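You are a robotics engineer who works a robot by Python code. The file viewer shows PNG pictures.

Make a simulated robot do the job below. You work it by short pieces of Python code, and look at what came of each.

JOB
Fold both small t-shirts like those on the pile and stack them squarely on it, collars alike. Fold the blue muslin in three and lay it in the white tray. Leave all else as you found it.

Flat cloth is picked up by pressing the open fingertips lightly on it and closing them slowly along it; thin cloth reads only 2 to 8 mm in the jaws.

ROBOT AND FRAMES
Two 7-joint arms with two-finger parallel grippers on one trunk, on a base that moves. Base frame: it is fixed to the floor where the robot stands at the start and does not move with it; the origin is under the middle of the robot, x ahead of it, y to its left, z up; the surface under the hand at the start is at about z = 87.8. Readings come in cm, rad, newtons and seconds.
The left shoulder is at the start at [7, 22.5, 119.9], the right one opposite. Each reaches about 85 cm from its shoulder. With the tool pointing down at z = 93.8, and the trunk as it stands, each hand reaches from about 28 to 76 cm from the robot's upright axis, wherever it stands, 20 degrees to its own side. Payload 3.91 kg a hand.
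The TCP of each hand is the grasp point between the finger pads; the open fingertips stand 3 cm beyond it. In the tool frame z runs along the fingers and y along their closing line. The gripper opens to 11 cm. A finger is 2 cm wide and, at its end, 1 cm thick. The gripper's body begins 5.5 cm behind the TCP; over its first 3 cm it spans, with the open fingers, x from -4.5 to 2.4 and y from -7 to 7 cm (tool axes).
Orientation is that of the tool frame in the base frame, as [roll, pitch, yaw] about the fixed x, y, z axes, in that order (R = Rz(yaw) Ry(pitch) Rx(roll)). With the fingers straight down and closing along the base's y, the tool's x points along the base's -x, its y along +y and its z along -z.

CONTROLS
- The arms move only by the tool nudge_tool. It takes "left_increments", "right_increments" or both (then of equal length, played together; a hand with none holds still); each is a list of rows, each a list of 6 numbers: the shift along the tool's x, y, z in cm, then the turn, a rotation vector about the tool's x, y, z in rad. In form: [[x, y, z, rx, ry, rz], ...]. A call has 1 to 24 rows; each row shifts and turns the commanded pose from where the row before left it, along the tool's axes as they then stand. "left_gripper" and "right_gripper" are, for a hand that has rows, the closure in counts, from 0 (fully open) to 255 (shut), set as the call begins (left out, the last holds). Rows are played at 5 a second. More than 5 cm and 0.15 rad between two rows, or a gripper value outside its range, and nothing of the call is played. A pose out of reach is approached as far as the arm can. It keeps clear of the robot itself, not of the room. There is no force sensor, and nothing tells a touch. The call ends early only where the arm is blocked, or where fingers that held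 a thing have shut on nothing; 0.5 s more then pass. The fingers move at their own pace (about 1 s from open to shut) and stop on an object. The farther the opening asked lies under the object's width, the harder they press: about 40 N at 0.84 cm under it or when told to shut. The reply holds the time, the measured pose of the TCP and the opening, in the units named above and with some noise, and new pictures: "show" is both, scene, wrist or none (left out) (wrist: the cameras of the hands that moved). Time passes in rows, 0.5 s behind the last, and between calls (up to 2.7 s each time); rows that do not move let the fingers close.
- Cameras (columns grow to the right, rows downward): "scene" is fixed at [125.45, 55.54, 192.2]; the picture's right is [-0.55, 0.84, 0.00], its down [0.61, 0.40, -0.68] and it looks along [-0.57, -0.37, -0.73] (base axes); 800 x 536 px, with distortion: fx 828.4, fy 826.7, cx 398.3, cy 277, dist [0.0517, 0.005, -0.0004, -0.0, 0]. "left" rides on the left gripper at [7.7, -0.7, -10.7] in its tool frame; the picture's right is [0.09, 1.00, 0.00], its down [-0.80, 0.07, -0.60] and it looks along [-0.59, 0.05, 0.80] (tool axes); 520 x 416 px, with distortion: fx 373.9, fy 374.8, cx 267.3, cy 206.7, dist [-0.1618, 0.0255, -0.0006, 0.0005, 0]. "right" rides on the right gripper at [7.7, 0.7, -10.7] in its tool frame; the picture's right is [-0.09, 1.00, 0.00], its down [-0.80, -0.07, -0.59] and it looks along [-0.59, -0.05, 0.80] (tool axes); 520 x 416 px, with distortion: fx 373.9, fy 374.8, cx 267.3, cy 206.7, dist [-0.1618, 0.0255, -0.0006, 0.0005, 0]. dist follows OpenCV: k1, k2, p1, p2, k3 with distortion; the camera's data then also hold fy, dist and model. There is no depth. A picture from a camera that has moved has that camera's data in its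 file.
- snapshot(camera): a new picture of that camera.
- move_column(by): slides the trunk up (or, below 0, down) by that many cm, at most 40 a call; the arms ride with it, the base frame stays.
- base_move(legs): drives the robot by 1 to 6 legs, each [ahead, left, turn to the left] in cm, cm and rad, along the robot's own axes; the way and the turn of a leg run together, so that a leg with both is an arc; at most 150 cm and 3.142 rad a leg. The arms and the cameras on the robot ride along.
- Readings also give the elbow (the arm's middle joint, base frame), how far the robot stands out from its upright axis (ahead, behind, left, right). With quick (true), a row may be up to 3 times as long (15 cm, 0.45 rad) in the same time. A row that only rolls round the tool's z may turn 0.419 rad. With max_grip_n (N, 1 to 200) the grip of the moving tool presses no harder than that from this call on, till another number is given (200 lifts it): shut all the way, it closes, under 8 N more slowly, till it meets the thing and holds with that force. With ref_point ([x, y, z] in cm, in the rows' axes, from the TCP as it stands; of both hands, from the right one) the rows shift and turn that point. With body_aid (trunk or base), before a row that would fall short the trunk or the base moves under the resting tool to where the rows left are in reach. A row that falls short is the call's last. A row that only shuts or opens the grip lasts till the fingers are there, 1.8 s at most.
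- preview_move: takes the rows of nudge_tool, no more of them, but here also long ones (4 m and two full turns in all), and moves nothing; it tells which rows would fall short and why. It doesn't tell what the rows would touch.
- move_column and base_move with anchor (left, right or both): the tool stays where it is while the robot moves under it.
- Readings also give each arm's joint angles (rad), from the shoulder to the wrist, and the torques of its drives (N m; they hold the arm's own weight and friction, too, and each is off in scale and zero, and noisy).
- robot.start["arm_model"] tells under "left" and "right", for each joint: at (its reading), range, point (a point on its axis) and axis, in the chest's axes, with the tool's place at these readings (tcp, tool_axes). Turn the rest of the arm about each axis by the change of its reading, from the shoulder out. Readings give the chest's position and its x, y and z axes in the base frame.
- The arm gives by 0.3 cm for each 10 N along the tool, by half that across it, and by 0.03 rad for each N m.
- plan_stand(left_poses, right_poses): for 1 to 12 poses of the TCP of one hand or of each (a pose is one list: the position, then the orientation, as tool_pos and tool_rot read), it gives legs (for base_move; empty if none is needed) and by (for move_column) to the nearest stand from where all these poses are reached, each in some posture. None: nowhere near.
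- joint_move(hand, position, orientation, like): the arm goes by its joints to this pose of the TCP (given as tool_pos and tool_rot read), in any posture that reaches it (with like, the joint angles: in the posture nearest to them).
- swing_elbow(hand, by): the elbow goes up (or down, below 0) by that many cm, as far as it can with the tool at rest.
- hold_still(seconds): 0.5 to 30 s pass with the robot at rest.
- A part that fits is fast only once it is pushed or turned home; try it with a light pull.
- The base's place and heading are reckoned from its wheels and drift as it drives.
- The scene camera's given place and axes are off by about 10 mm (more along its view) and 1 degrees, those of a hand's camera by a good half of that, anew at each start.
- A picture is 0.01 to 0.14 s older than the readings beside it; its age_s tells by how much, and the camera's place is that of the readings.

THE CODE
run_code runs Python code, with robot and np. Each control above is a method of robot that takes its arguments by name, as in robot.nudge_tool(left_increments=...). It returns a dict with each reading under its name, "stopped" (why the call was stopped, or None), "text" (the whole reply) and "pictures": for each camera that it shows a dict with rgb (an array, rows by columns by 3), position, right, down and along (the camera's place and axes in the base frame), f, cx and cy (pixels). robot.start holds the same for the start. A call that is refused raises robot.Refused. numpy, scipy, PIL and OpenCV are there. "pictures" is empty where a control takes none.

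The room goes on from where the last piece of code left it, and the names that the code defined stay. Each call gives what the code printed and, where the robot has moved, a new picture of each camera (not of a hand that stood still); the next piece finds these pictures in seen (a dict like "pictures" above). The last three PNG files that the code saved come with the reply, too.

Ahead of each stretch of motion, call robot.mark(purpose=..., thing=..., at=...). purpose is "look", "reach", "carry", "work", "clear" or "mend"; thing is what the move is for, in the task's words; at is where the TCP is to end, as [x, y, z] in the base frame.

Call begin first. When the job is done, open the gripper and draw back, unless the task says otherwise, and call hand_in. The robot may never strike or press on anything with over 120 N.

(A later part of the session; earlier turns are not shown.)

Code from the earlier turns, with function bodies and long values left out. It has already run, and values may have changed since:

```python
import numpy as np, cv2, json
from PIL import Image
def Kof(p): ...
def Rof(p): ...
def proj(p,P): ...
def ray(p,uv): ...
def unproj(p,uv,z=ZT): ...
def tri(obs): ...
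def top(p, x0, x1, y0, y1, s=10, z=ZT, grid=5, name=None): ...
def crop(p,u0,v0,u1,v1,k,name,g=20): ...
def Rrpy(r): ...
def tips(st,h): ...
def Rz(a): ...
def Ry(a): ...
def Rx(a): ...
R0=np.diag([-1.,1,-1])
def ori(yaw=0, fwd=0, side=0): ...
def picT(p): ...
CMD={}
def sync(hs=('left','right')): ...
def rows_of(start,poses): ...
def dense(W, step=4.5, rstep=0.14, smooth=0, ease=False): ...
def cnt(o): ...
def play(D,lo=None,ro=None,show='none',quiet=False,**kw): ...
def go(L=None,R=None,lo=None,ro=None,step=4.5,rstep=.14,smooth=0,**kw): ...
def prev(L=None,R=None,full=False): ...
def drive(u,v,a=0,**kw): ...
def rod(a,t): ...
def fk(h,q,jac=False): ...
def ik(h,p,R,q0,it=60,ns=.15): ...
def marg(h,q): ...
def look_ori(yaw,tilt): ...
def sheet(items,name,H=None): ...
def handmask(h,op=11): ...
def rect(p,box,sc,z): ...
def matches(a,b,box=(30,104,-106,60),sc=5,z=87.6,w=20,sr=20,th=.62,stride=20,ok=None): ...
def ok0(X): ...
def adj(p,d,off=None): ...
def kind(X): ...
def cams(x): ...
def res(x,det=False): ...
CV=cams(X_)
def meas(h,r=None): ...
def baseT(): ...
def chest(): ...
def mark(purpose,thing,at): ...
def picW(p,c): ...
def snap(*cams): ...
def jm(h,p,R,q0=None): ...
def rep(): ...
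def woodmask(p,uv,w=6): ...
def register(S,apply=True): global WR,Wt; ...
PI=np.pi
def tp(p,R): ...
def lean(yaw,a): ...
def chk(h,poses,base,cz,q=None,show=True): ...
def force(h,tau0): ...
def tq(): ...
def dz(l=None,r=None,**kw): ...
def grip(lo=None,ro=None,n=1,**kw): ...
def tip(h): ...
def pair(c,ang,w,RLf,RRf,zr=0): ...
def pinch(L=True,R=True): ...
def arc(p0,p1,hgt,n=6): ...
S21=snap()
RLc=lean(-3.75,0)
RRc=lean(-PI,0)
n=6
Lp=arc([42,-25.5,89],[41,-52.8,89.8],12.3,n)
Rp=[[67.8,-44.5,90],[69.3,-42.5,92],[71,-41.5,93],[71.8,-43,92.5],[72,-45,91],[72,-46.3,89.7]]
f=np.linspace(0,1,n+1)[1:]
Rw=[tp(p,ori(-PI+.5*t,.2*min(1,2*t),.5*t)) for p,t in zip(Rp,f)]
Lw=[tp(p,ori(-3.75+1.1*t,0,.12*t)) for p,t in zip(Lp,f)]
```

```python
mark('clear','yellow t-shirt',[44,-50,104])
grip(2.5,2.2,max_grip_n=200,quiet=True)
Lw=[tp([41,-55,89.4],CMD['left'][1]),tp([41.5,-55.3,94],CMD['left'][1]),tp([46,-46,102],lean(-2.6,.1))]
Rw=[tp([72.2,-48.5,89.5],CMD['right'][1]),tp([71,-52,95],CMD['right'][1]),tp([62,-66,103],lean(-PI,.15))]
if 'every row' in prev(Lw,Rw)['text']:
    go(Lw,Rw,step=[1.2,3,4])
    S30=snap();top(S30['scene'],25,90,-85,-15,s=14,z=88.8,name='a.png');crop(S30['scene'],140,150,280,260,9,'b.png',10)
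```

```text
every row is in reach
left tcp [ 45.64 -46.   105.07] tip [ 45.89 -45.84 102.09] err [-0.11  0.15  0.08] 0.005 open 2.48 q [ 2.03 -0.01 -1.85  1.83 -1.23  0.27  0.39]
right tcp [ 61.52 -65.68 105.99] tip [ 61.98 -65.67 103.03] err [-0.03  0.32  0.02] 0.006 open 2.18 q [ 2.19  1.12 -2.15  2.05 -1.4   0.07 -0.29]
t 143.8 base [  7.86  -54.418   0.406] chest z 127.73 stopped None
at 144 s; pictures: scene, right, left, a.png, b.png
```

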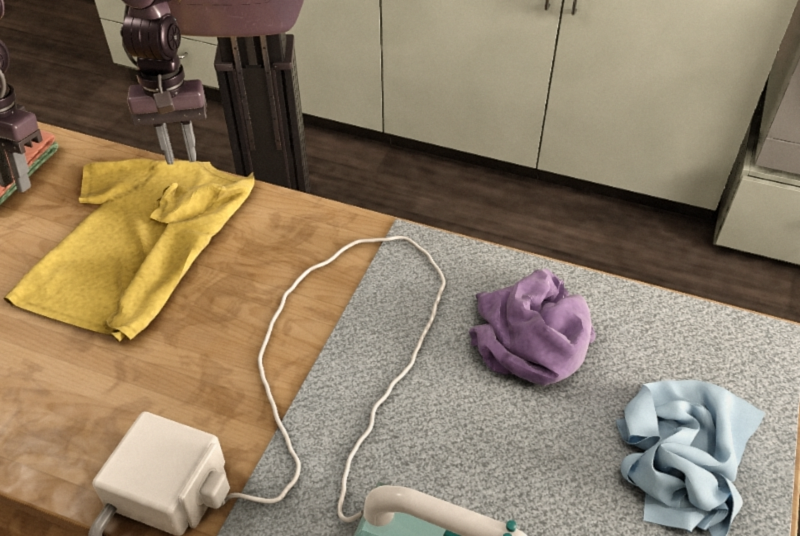

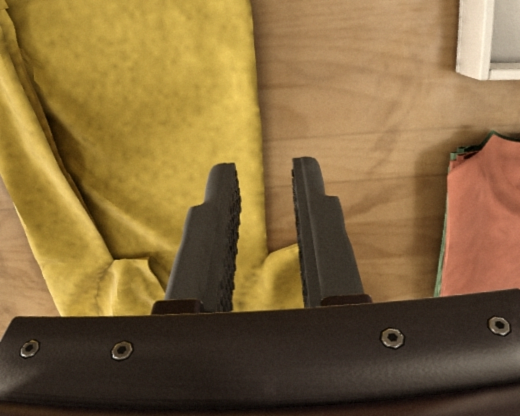

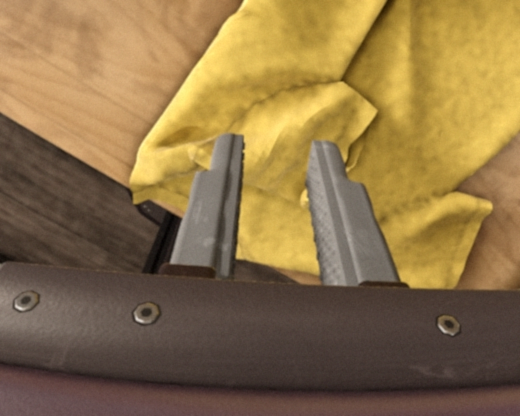

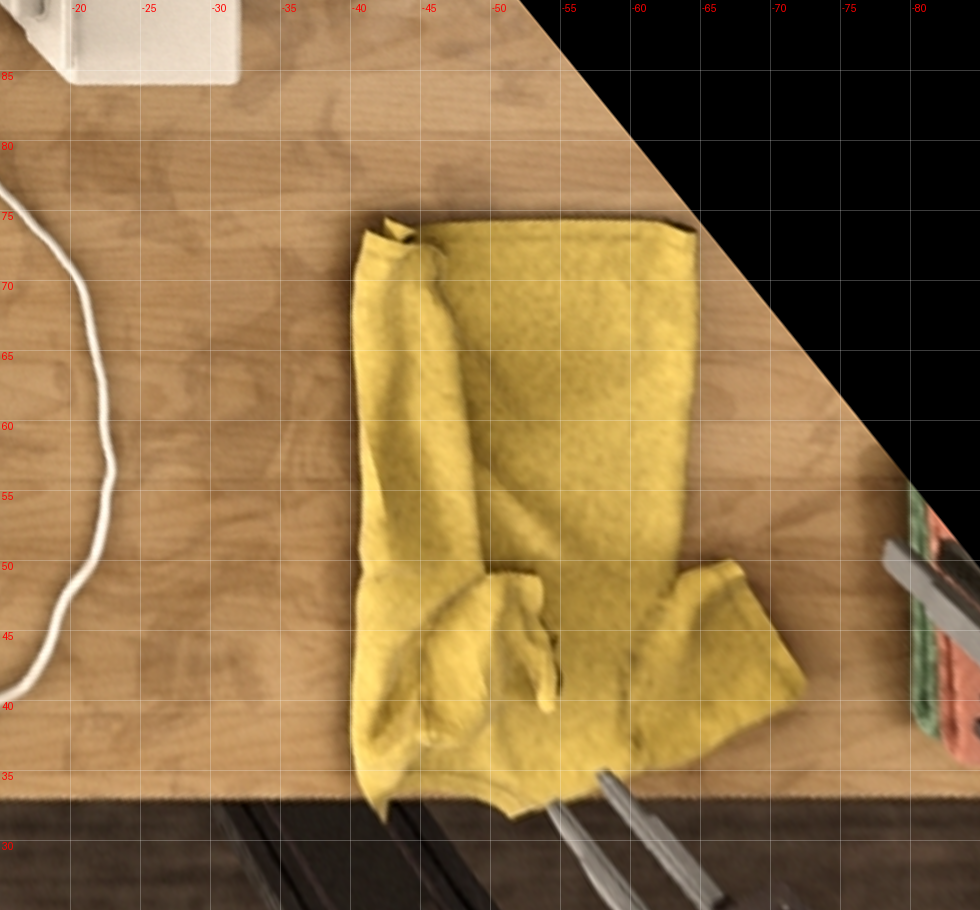

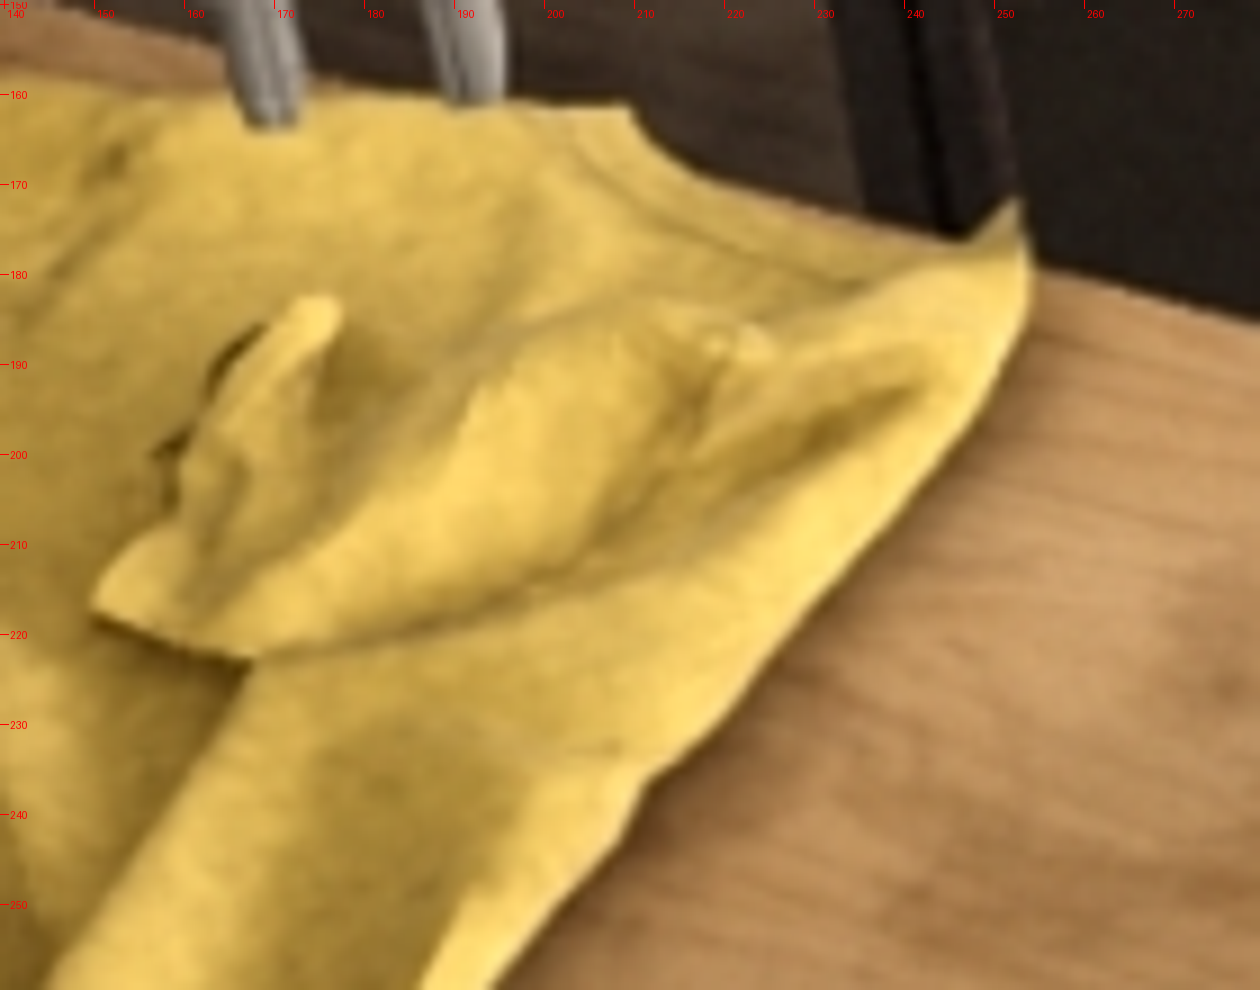

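```python
for cz in(127.8,121):
  for b in((8.5,-43,-.41),(8.5,-45,-.41),(8.5,-44,-.48),(8.5,-46,-.35),(8.5,-42,-.52)):
    a=chk('left',[tp([72.3,-63.5,88],lean(-2.36,0)),tp([72,-54,89.7],ori(-3.7,.2,-.5))],b,cz,show=False)
    c=chk('right',[tp([41,-71,88],lean(-2.6,0)),tp([41,-57,102],lean(-PI,0)),tp([41,-45.5,89.8],lean(-3.7,0)),tp([41,-43,89.5],ori(-3.7,0,.1))],b,cz,show=False)
    print(cz,b,a,c)
```

```text
127.8 (8.5, -43, -0.41) ['X16(j3)', '0.72(j5)'] ['0.34(j5)', '0.41(j5)', '0.20(j2)', '0.24(j2)']
127.8 (8.5, -45, -0.41) ['X6(j3)', '0.71(j5)'] ['0.35(j5)', '0.42(j5)', '0.15(j2)', '0.18(j2)']
127.8 (8.5, -44, -0.48) ['0.06(j3)', '0.73(j5)'] ['0.36(j5)', '0.42(j5)', '0.11(j2)', '0.14(j2)']
127.8 (8.5, -46, -0.35) ['X13(j3)', '0.71(j5)'] ['0.34(j5)', '0.42(j5)', '0.17(j2)', '0.21(j2)']
127.8 (8.5, -42, -0.52) ['X0(j3)', '0.73(j5)'] ['0.36(j5)', '0.42(j5)', '0.13(j2)', '0.16(j2)']
121 (8.5, -43, -0.41) ['X9(j3)', '0.61(j5)'] ['0.33(j5)', '0.40(j5)', '0.22(j2)', '0.25(j2)']
121 (8.5, -45, -0.41) ['0.02(j3)', '0.61(j5)'] ['0.34(j5)', '0.41(j5)', '0.16(j2)', '0.19(j2)']
121 (8.5, -44, -0.48) ['0.16(j3)', '0.60(j5)'] ['0.36(j5)', '0.41(j5)', '0.12(j2)', '0.15(j2)']
121 (8.5, -46, -0.35) ['X6(j3)', '0.61(j5)'] ['0.33(j5)', '0.40(j5)', '0.19(j2)', '0.22(j2)']
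121 (8.5, -42, -0.52) ['0.12(j3)', '0.61(j5)'] ['0.36(j5)', '0.41(j5)', '0.14(j2)', '0.17(j2)']
at 144 s; pictures: none, as the robot has not moved
```

```python
mark('reach','yellow t-shirt right hem corner and cuff',[72,-63,97])
drive(8.3,-44.7,-.49)
RLc=lean(-2.62,.2);RRc=lean(-2.55,0)
Lw=[tp([60,-62,100],lean(-2.7,.15)),tp([71,-63,95],RLc)];Rw=[tp([37,-82,101],lean(-3,0)),tp([41.5,-71,95],RRc)]
if 'every row' in prev(Lw,Rw)['text']:
    go(Lw,Rw,lo=3.3,ro=3.2,smooth=1)
    S31=snap();top(S31['left'],62,80,-72,-54,s=40,z=88.1,name='t1.png',grid=2);top(S31['right'],32,50,-78,-60,s=40,z=88.1,name='t2.png',grid=2);top(S31['scene'],32,50,-78,-60,s=40,z=88.1,name='t3.png',grid=2);sheet(['t1.png','t2.png','t3.png'],'a.png')
```

```text
left tcp [ 38.74 -68.77 105.06] tip [ 39.03 -68.87 102.08] err [0. 0. 0.] 0.0 open 2.48 q [ 2.03 -0.01 -1.85  1.83 -1.23  0.27  0.39]
right tcp [ 33.2  -93.46 106.  ] tip [ 33.5  -93.82 103.04] err [0. 0. 0.] 0.0 open 2.18 q [ 2.19  1.12 -2.15  2.05 -1.4   0.07 -0.29]
t 146.5 base [  8.604 -44.692  -0.495] chest z 127.73 stopped None
every row is in reach
left tcp [ 70.51 -63.29  98.01] tip [ 71.03 -63.01  95.07] err [0.02 0.   0.07] 0.006 open 3.3 q [ 1.81  0.09 -2.26  1.02 -1.18  0.35  0.39]
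right tcp [ 41.58 -71.22  97.87] tip [ 41.57 -71.22  94.87] err [ 0.08 -0.22 -0.13] 0.003 open 3.16 q [ 1.92  0.41 -2.08  1.96 -1.12  0.16 -1.15]
t 149.9 base [  8.604 -44.692  -0.495] chest z 127.71 stopped None
at 150 s; pictures: scene, right, left, t1.png, t2.png, t3.png
```

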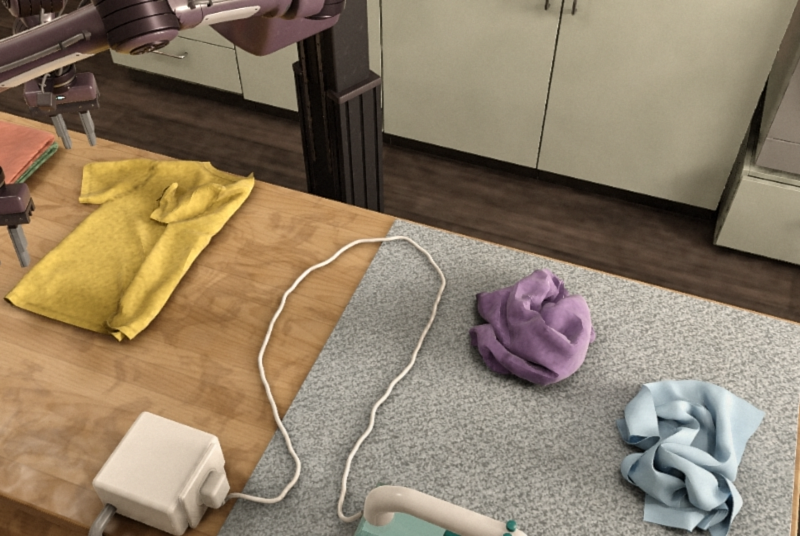

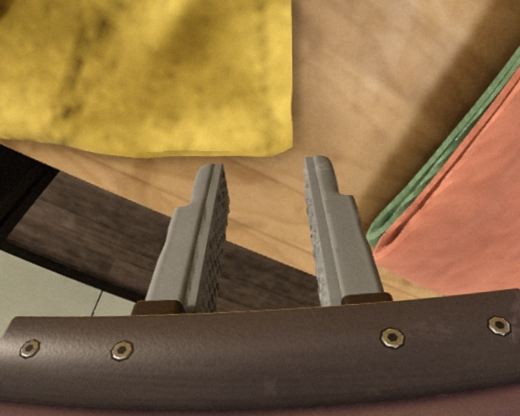

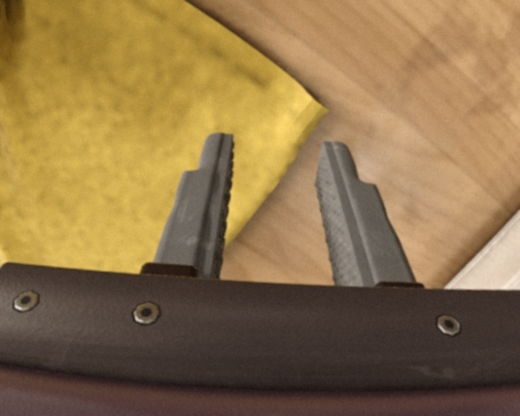

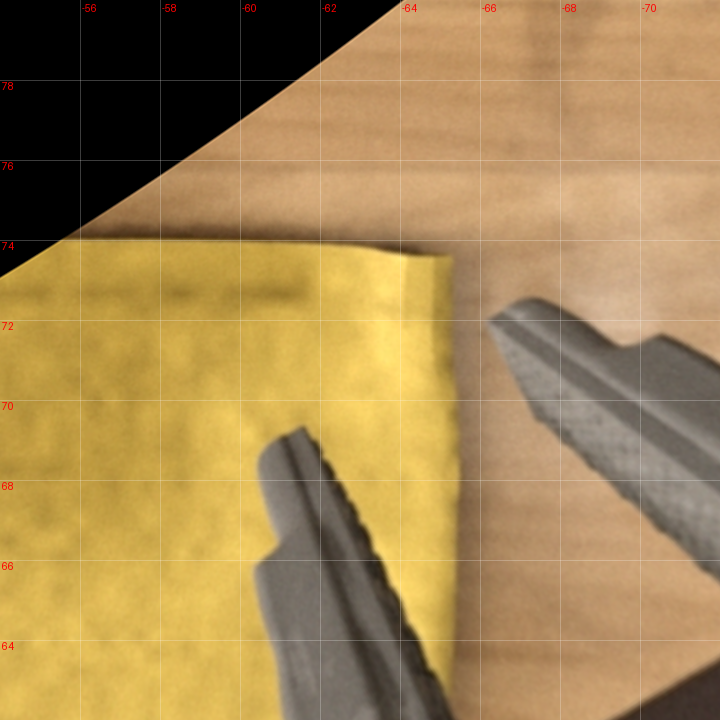

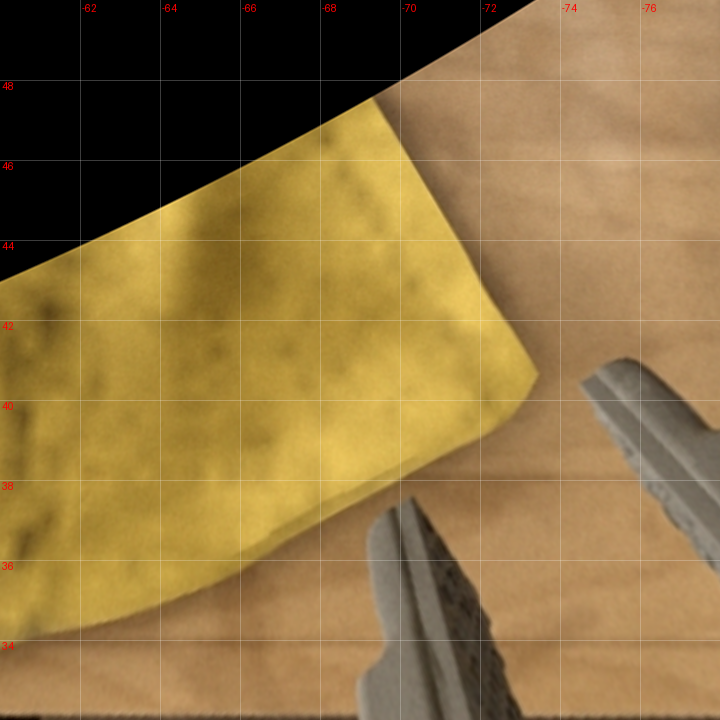

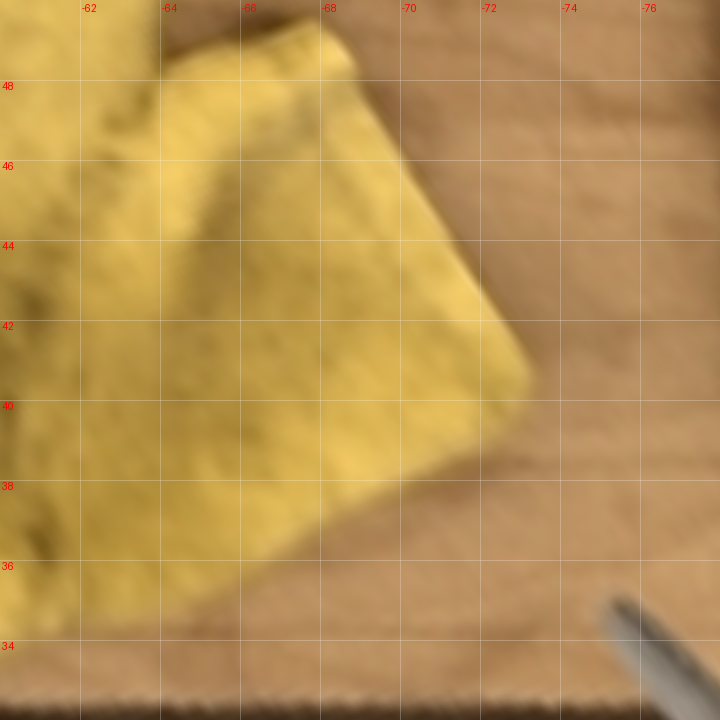

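```python
RRc=lean(-PI+.1,0)
Lw=[tp([73,-64,90],RLc),tp([73,-64,87.85],RLc)];Rw=[tp([40.7,-71.8,90],RRc),tp([40.7,-71.8,87.8],RRc)]
if 'every row' in prev(Lw,Rw)['text']:
    go(Lw,Rw,step=[3,1.2]);pinch()
    S32=snap();top(S32['scene'],25,90,-85,-15,s=14,z=88.4,name='a.png')
```

```text
every row is in reach
left tcp [ 72.61 -64.27  91.08] tip [ 73.14 -63.98  88.14] err [0.13 0.03 0.29] 0.006 open 3.26 q [ 1.56 -0.03 -2.25  0.64 -1.16  0.32  0.23]
right tcp [ 40.74 -72.01  90.94] tip [ 40.75 -72.01  87.94] err [ 0.04 -0.21  0.14] 0.004 open 3.16 q [ 1.73  0.42 -2.11  1.88 -1.07 -0.01 -0.75]
t 151.5 base [  8.604 -44.692  -0.495] chest z 127.77 stopped None
left tcp [ 72.63 -64.29  91.08] tip [ 73.14 -64.    88.14] err [0.15 0.01 0.29] 0.008 open 0.37 q [ 1.56 -0.04 -2.25  0.63 -1.16  0.33  0.22]
right tcp [ 40.78 -71.96  90.95] tip [ 40.8  -71.94  87.95] err [ 0.08 -0.16  0.15] 0.008 open 0.31 q [ 1.73  0.43 -2.11  1.88 -1.07 -0.01 -0.75]
t 154.6 base [  8.604 -44.692  -0.495] chest z 127.74 stopped None
at 155 s; pictures: scene, right, left, a.png
```

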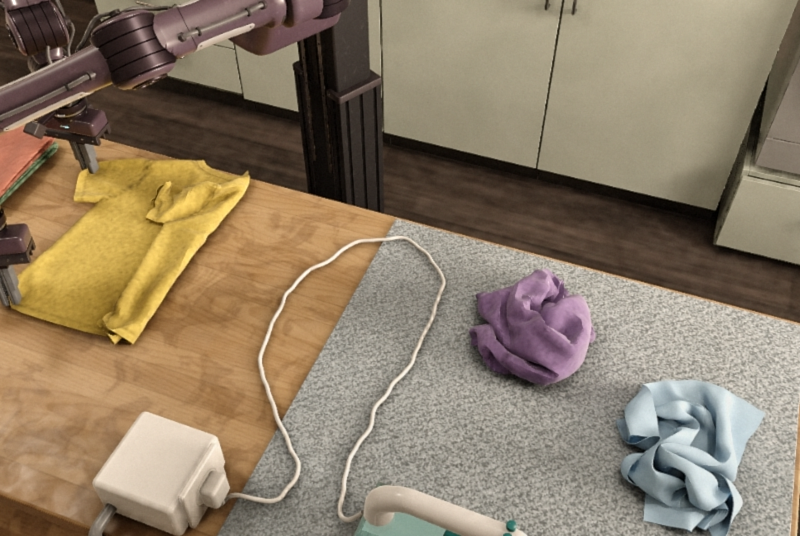

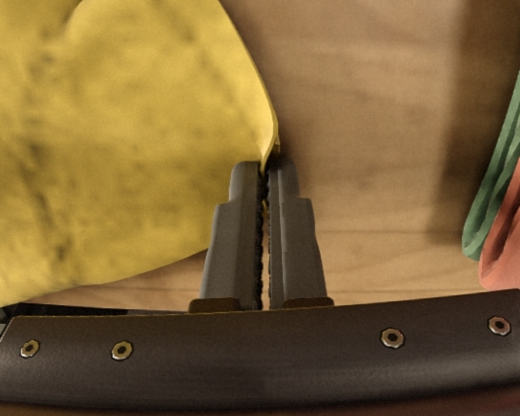

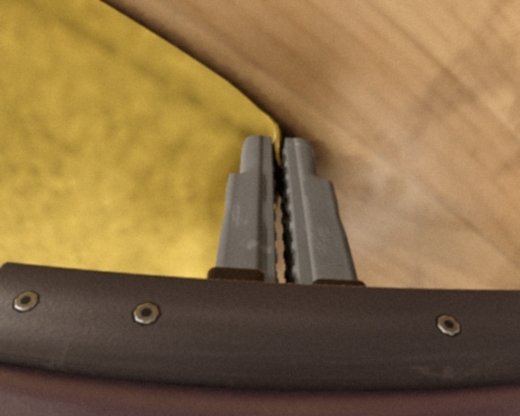

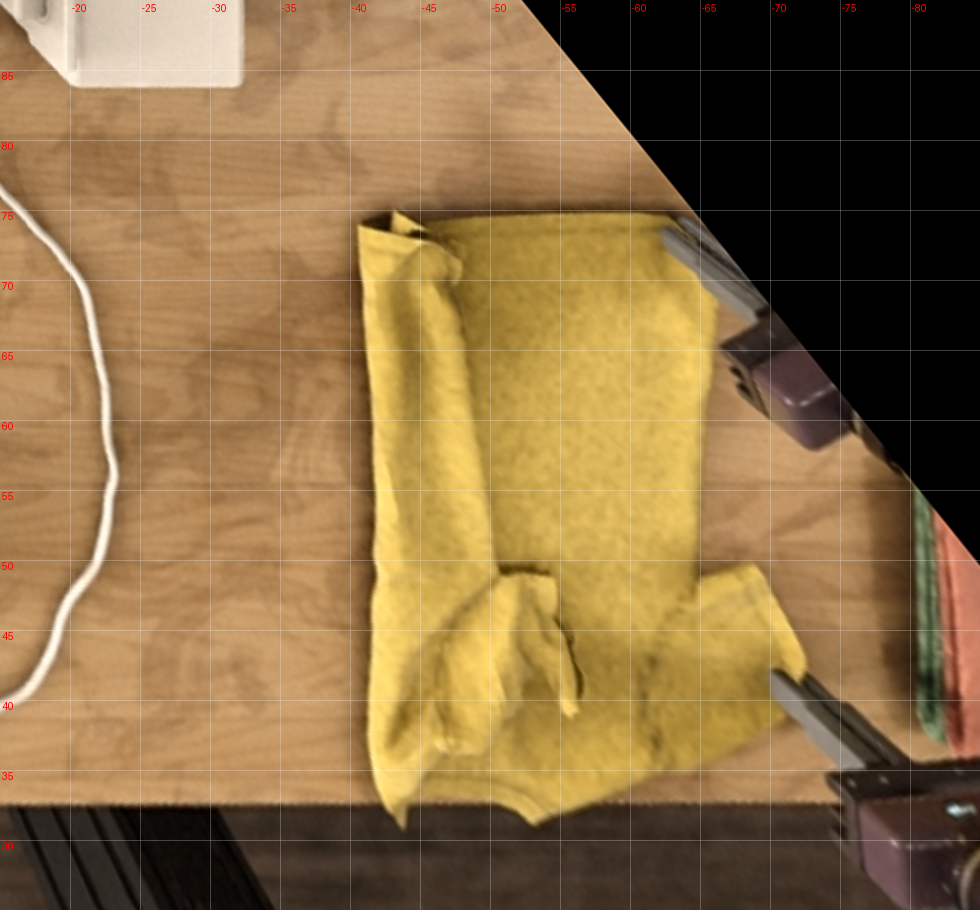

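```python
Rp=arc([40.8,-71.9,88.6],[40.8,-45.4,90.5],12.2,n);Lp=arc([73.3,-64,88.8],[73.3,-53.3,89.7],4.4,n)
Rw=[tp(p,ori(-PI+.1-.2*t,0,-.1*t)) for p,t in zip(Rp,f)];Lw=[tp(p,ori(-2.62-1.0*t,.18+.05*t,.1-.6*t)) for p,t in zip(Lp,f)]
if 'every row' in prev(Lw,Rw)['text']:
    mark('work','yellow t-shirt: fold right side in',[40.8,-45.4,93.5])
    go(Lw,Rw,lo=0,ro=0,step=2.2,rstep=.09,max_grip_n=20)
    S33=snap();top(S33['scene'],25,90,-85,-15,s=14,z=88.8,name='a.png')
```

```text
right hand would fall short: row 6 (row 6: the arm would meet the robot's body; short by 4.0 cm and 0.017 rad; the last pose is in reach with the trunk moved by -45.0 cm; with body_aid the robot looks for a place from which the rows are in reach)
at 155 s; pictures: scene
```

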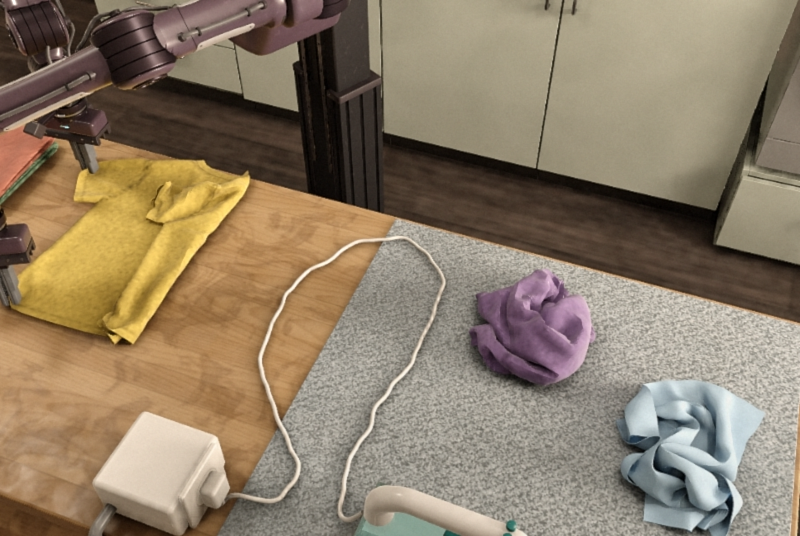

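```python
ok=False
for fw,sd in((-.1,0),(-.2,0),(0,.12),(-.15,.1),(-.3,0),(-.1,.22),(-.2,.25)):
    Rw=[tp(p,ori(-PI+.1-.2*t,fw*t,sd*t)) for p,t in zip(Rp,f)]
    print(fw,sd)
    if 'every row' in prev(Lw+[Lw[-1]],Rw+[tp([40.8,-43.3,90],Rw[-1][1])])['text']: ok=True;break
if ok:
    mark('work','yellow t-shirt: fold right side in',[40.8,-45.4,93.5])
    go(Lw,Rw,lo=0,ro=0,step=2.2,rstep=.09,max_grip_n=20)
    S33=snap();top(S33['scene'],25,90,-85,-15,s=14,z=88.8,name='a.png')
```

```text
-0.1 0
right hand would fall short: row 7 (row 7: the arm would meet the robot's body; short by 2.0 cm and 0.0 rad; the last pose is in reach with the trunk moved by -45.0 cm; with body_aid the robot looks for a place from which the rows are in reach)
-0.2 0
right hand would fall short: row 6, 7 (row 6: the arm would meet the robot's body; short by 0.9 cm and 0.0 rad; the last pose is in reach with the trunk moved by -45.0 cm; with body_aid the robot looks for a place from which the rows are in reach)
0 0.12
every row is in reach
left tcp [ 72.6  -51.98  92.28] tip [ 73.3  -53.38  89.72] err [-0.01 -0.08  0.02] 0.006 open 0.31 q [ 1.66  0.92 -2.14  1.6  -0.52  0.   -0.81]
right tcp [ 40.84 -45.92  93.34] tip [ 40.85 -45.55  90.36] err [ 0.04 -0.16 -0.14] 0.005 open 0.24 q [ 1.68 -0.2  -1.93  1.73 -1.06  0.06 -0.04]
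t 159.6 base [  8.604 -44.692  -0.495] chest z 128.11 stopped None
at 160 s; pictures: scene, right, left, a.png
```

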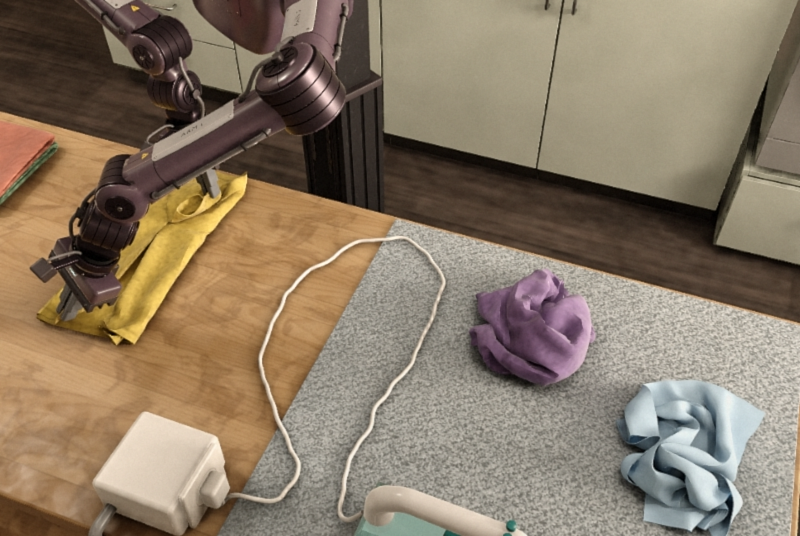

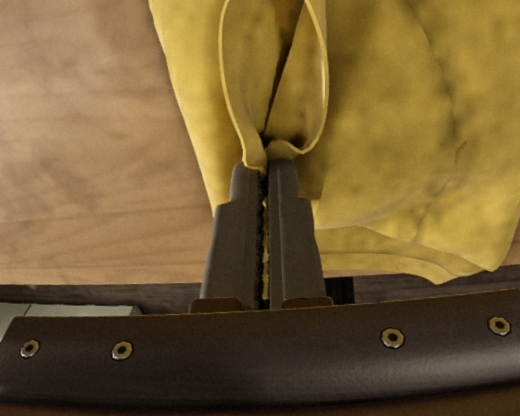

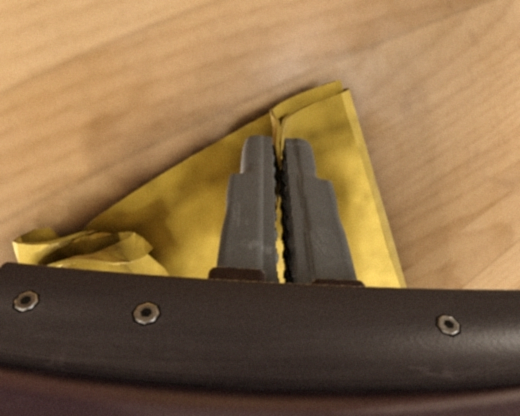

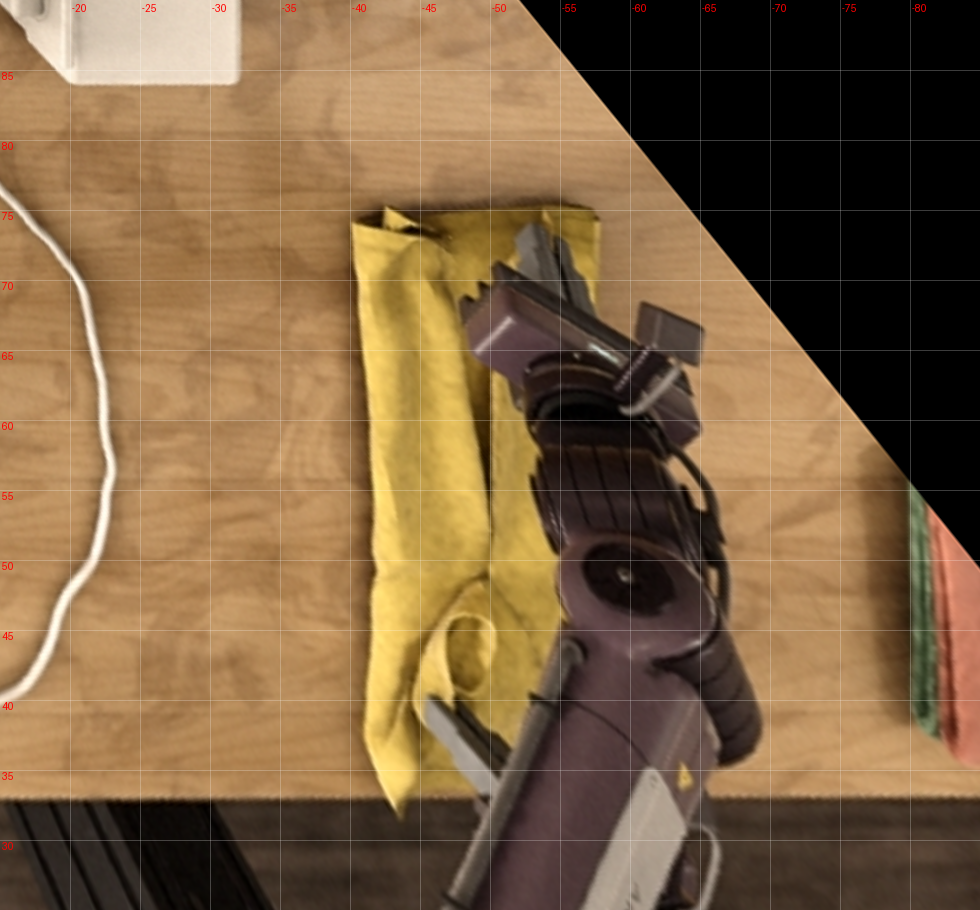

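```python
mark('clear','yellow t-shirt',[42,-60,104])
grip(2.2,2.5,max_grip_n=200,quiet=True)
Lw=[tp([73.3,-51,89.3],CMD['left'][1]),tp([72,-48,95],CMD['left'][1]),tp([58,-32,103],ori(-PI,.1,-.1))]
Rw=[tp([41.2,-43.2,89.8],ori(-PI-.1,0,.2)),tp([41.2,-44,95],ori(-PI-.1,0,.15)),tp([41,-60,103],ori(-PI,0,.15))]
if 'every row' in prev(Lw,Rw)['text']:
    go(Lw,Rw,step=[1.2,3,4])
    S34=snap();top(S34['scene'],25,90,-85,-15,s=14,z=88.8,name='a.png');crop(S34['scene'],110,140,270,260,8,'b.png',10)
```

```text
left hand would fall short: row 3 (row 3: joint 3, 5 at its end (1 is at the shoulder); short by 0.9 cm and 0.017 rad; another posture of the arm reaches the last pose; with body_aid the robot looks for a place from which the rows are in reach)
at 161 s; pictures: scene, right, left
```

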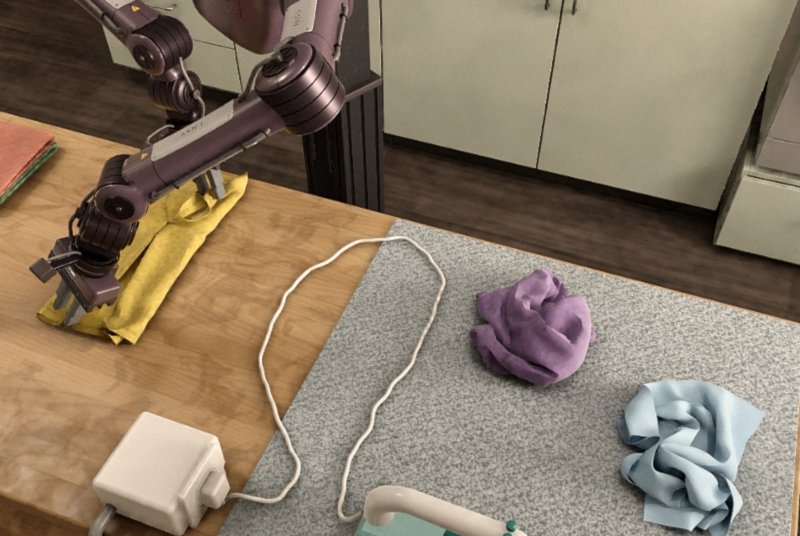

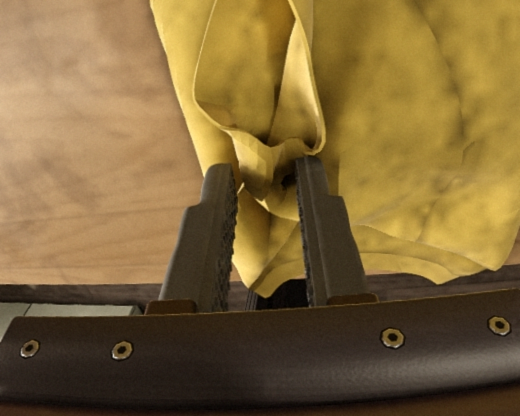

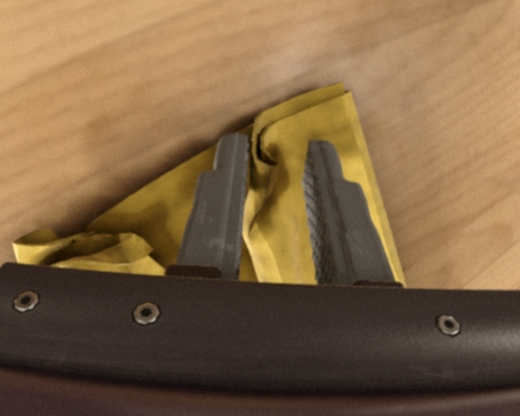

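```python
Lw=[tp([73.3,-51,89.3],CMD['left'][1]),tp([72,-49,95],CMD['left'][1]),tp([60,-42,103],ori(-PI+.3,.3,-.2))]
if 'every row' in prev(Lw,Rw)['text']:
    go(Lw,Rw,step=[1.2,3,4])
    S34=snap();top(S34['scene'],25,90,-85,-15,s=14,z=88.8,name='a.png');crop(S34['right'],0,0,400,300,3,'b.png')
```

```text
every row is in reach
left tcp [ 58.98 -41.62 105.82] tip [ 59.88 -42.2  103.02] err [-0.13 -0.19  0.01] 0.007 open 2.21 q [ 2.1   1.27 -2.02  2.31 -1.3  -0.15  0.26]
right tcp [ 40.87 -60.63 105.82] tip [ 40.86 -60.19 102.85] err [-0.13 -0.18 -0.15] 0.005 open 2.45 q [ 1.95  0.33 -1.79  2.02 -1.18  0.33 -0.34]
t 163.7 base [  8.604 -44.692  -0.495] chest z 127.65 stopped None
at 164 s; pictures: scene, right, left, a.png, b.png
```

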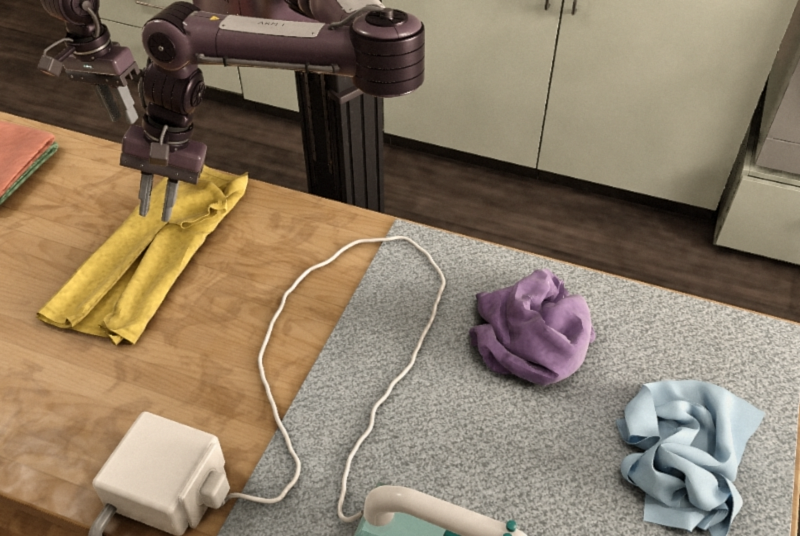

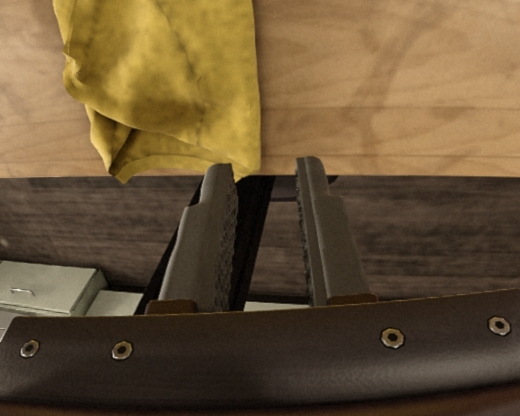

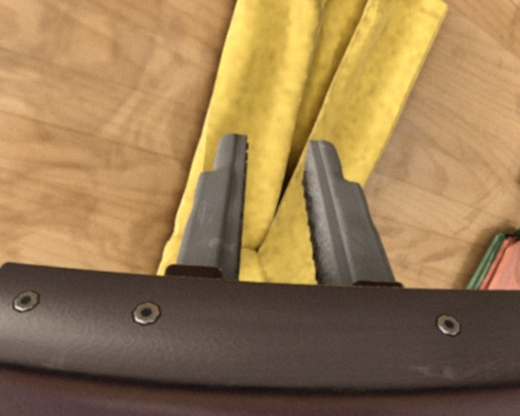

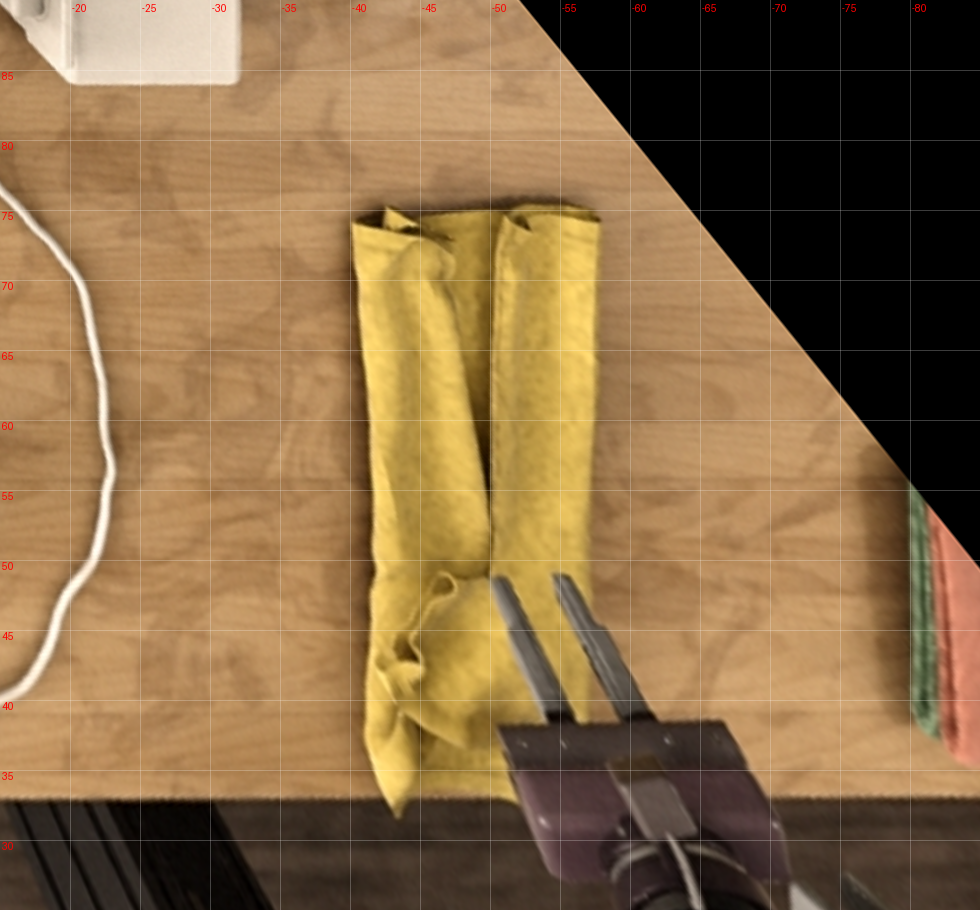

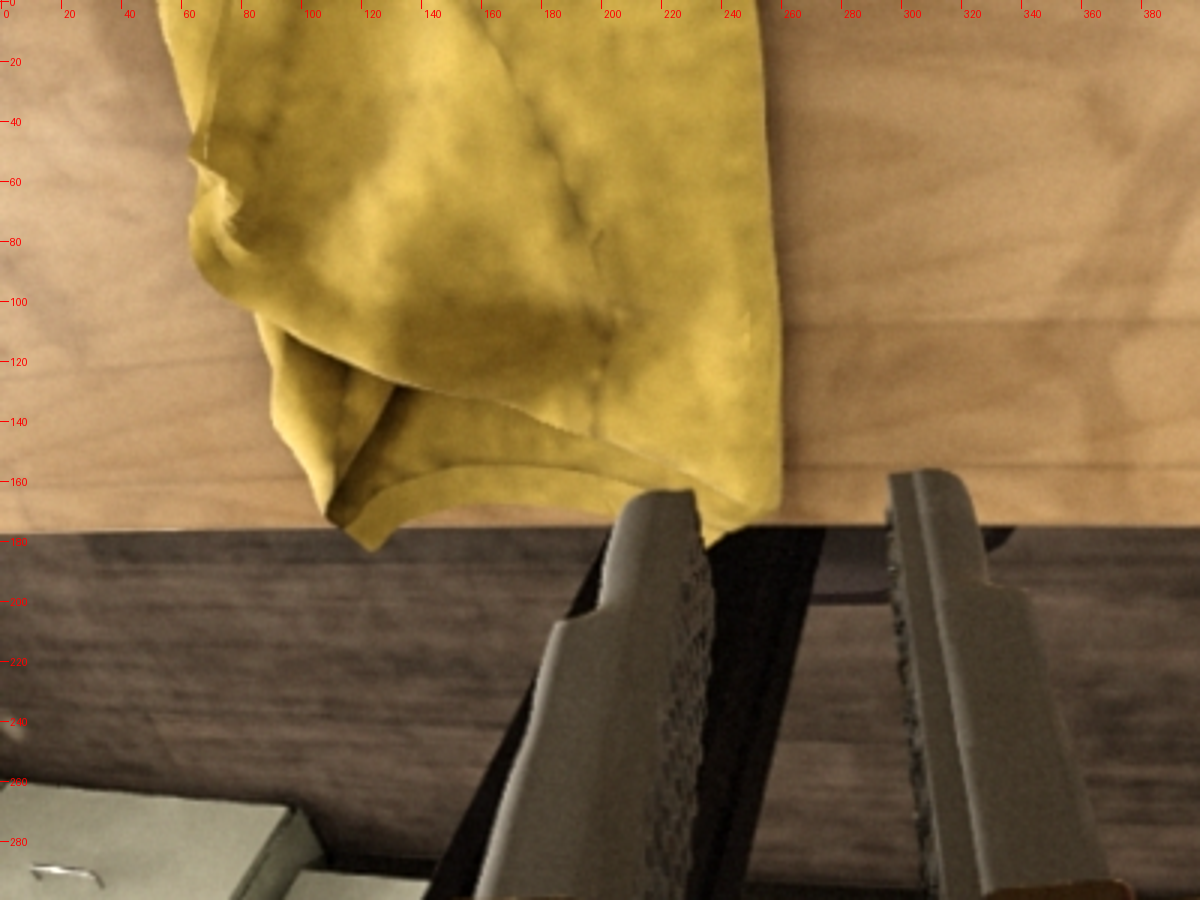

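```python
top(S34['right'],27,47,-62,-38,s=36,z=88.5,name='a.png',grid=2)
def clampR(h,f,toe=.2):
    sg=1 if h=='left' else -1
    return Ry(-f)@Rx(-sg*toe)@Rz(-PI/2*sg)@R0
print(clampR('left',.8).round(2),clampR('right',.8).round(2))
for b in((-6,-49,0),(-10,-49,0),(-14,-49,0),(-18,-49,0)):
    print(b)
    for h,v in(('left',-43.5),('right',-55)):
        chk(h,[tp([32,v,85],clampR(h,.8)),tp([27,v,85],clampR(h,.8)),tp([33,v,100],clampR(h,.7)),tp([45,v,120],clampR(h,.6)),tp([50,v,136],clampR(h,.6))],b,127.8)
for b in((4,-88.5,0),(0,-88.5,0),(7,-88.5,0)):
    print(b)
    for h,v in(('left',-82.7),('right',-94.3)):
        chk(h,[tp([u,v,z],clampR(h,f)) for u,z,f in((61,134,.6),(50,124,.4),(39,112,.1),(50,108,-.2),(57,96,-.3),(57,96,-.5),(61,95,-.3))],b,127.8)
top(S21['right'],33,70,-104,-72,s=22,z=91,name='t1.png',grid=2);top(CV[7],33,70,-104,-72,s=22,z=91,name='t2.png',grid=2);sheet(['t1.png','t2.png'],'b.png');Image.open('a.png').save('a.png')
```

```text
[[ 0.14  0.7   0.7 ]
 [ 0.98  0.   -0.2 ]
 [-0.14  0.72 -0.68]] [[ 0.14 -0.7   0.7 ]
 [-0.98  0.    0.2 ]
 [-0.14 -0.72 -0.68]]
(-6, -49, 0)
left 0.37(j4) 0.30(j4) 0.02(j4) X9(j6) X16(j6)
right 0.36(j4) 0.29(j4) X1(j4) X9(j6) X16(j6)
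(-10, -49, 0)
left 0.42(j4) 0.35(j4) 0.11(j4) X5(j6) X11(j6)
right 0.41(j4) 0.34(j4) 0.11(j4) X5(j6) X11(j6)
(-14, -49, 0)
left 0.49(j4) 0.40(j4) 0.23(j4) X1(j6) X5(j6)
right 0.48(j4) 0.39(j4) 0.22(j4) X1(j6) X5(j6)
(-18, -49, 0)
left 0.58(j4) 0.47(j4) 0.37(j4) 0.08(j6) 0.03(j6)
right 0.58(j4) 0.46(j4) 0.36(j4) 0.08(j6) 0.03(j6)
(4, -88.5, 0)
left 0.28(j5) 0.28(j5) 0.20(j4) 0.38(j5) 0.35(j3) X1(j3) 0.18(j3)
right 0.28(j5) 0.28(j5) 0.20(j4) 0.38(j5) 0.35(j3) X1(j3) 0.18(j3)
(0, -88.5, 0)
left 0.30(j5) 0.30(j5) 0.33(j4) 0.37(j5) 0.18(j3) X14(j3) X9(j3)
right 0.30(j5) 0.30(j5) 0.33(j4) 0.37(j5) 0.17(j3) X14(j3) X9(j3)
(7, -88.5, 0)
left 0.26(j5) 0.26(j5) 0.10(j4) 0.38(j5) 0.38(j5) 0.18(j3) 0.33(j3)
right 0.26(j5) 0.26(j5) 0.10(j4) 0.38(j5) 0.38(j5) 0.17(j3) 0.32(j3)
at 164 s; pictures: t2.png, b.png, a.png
```

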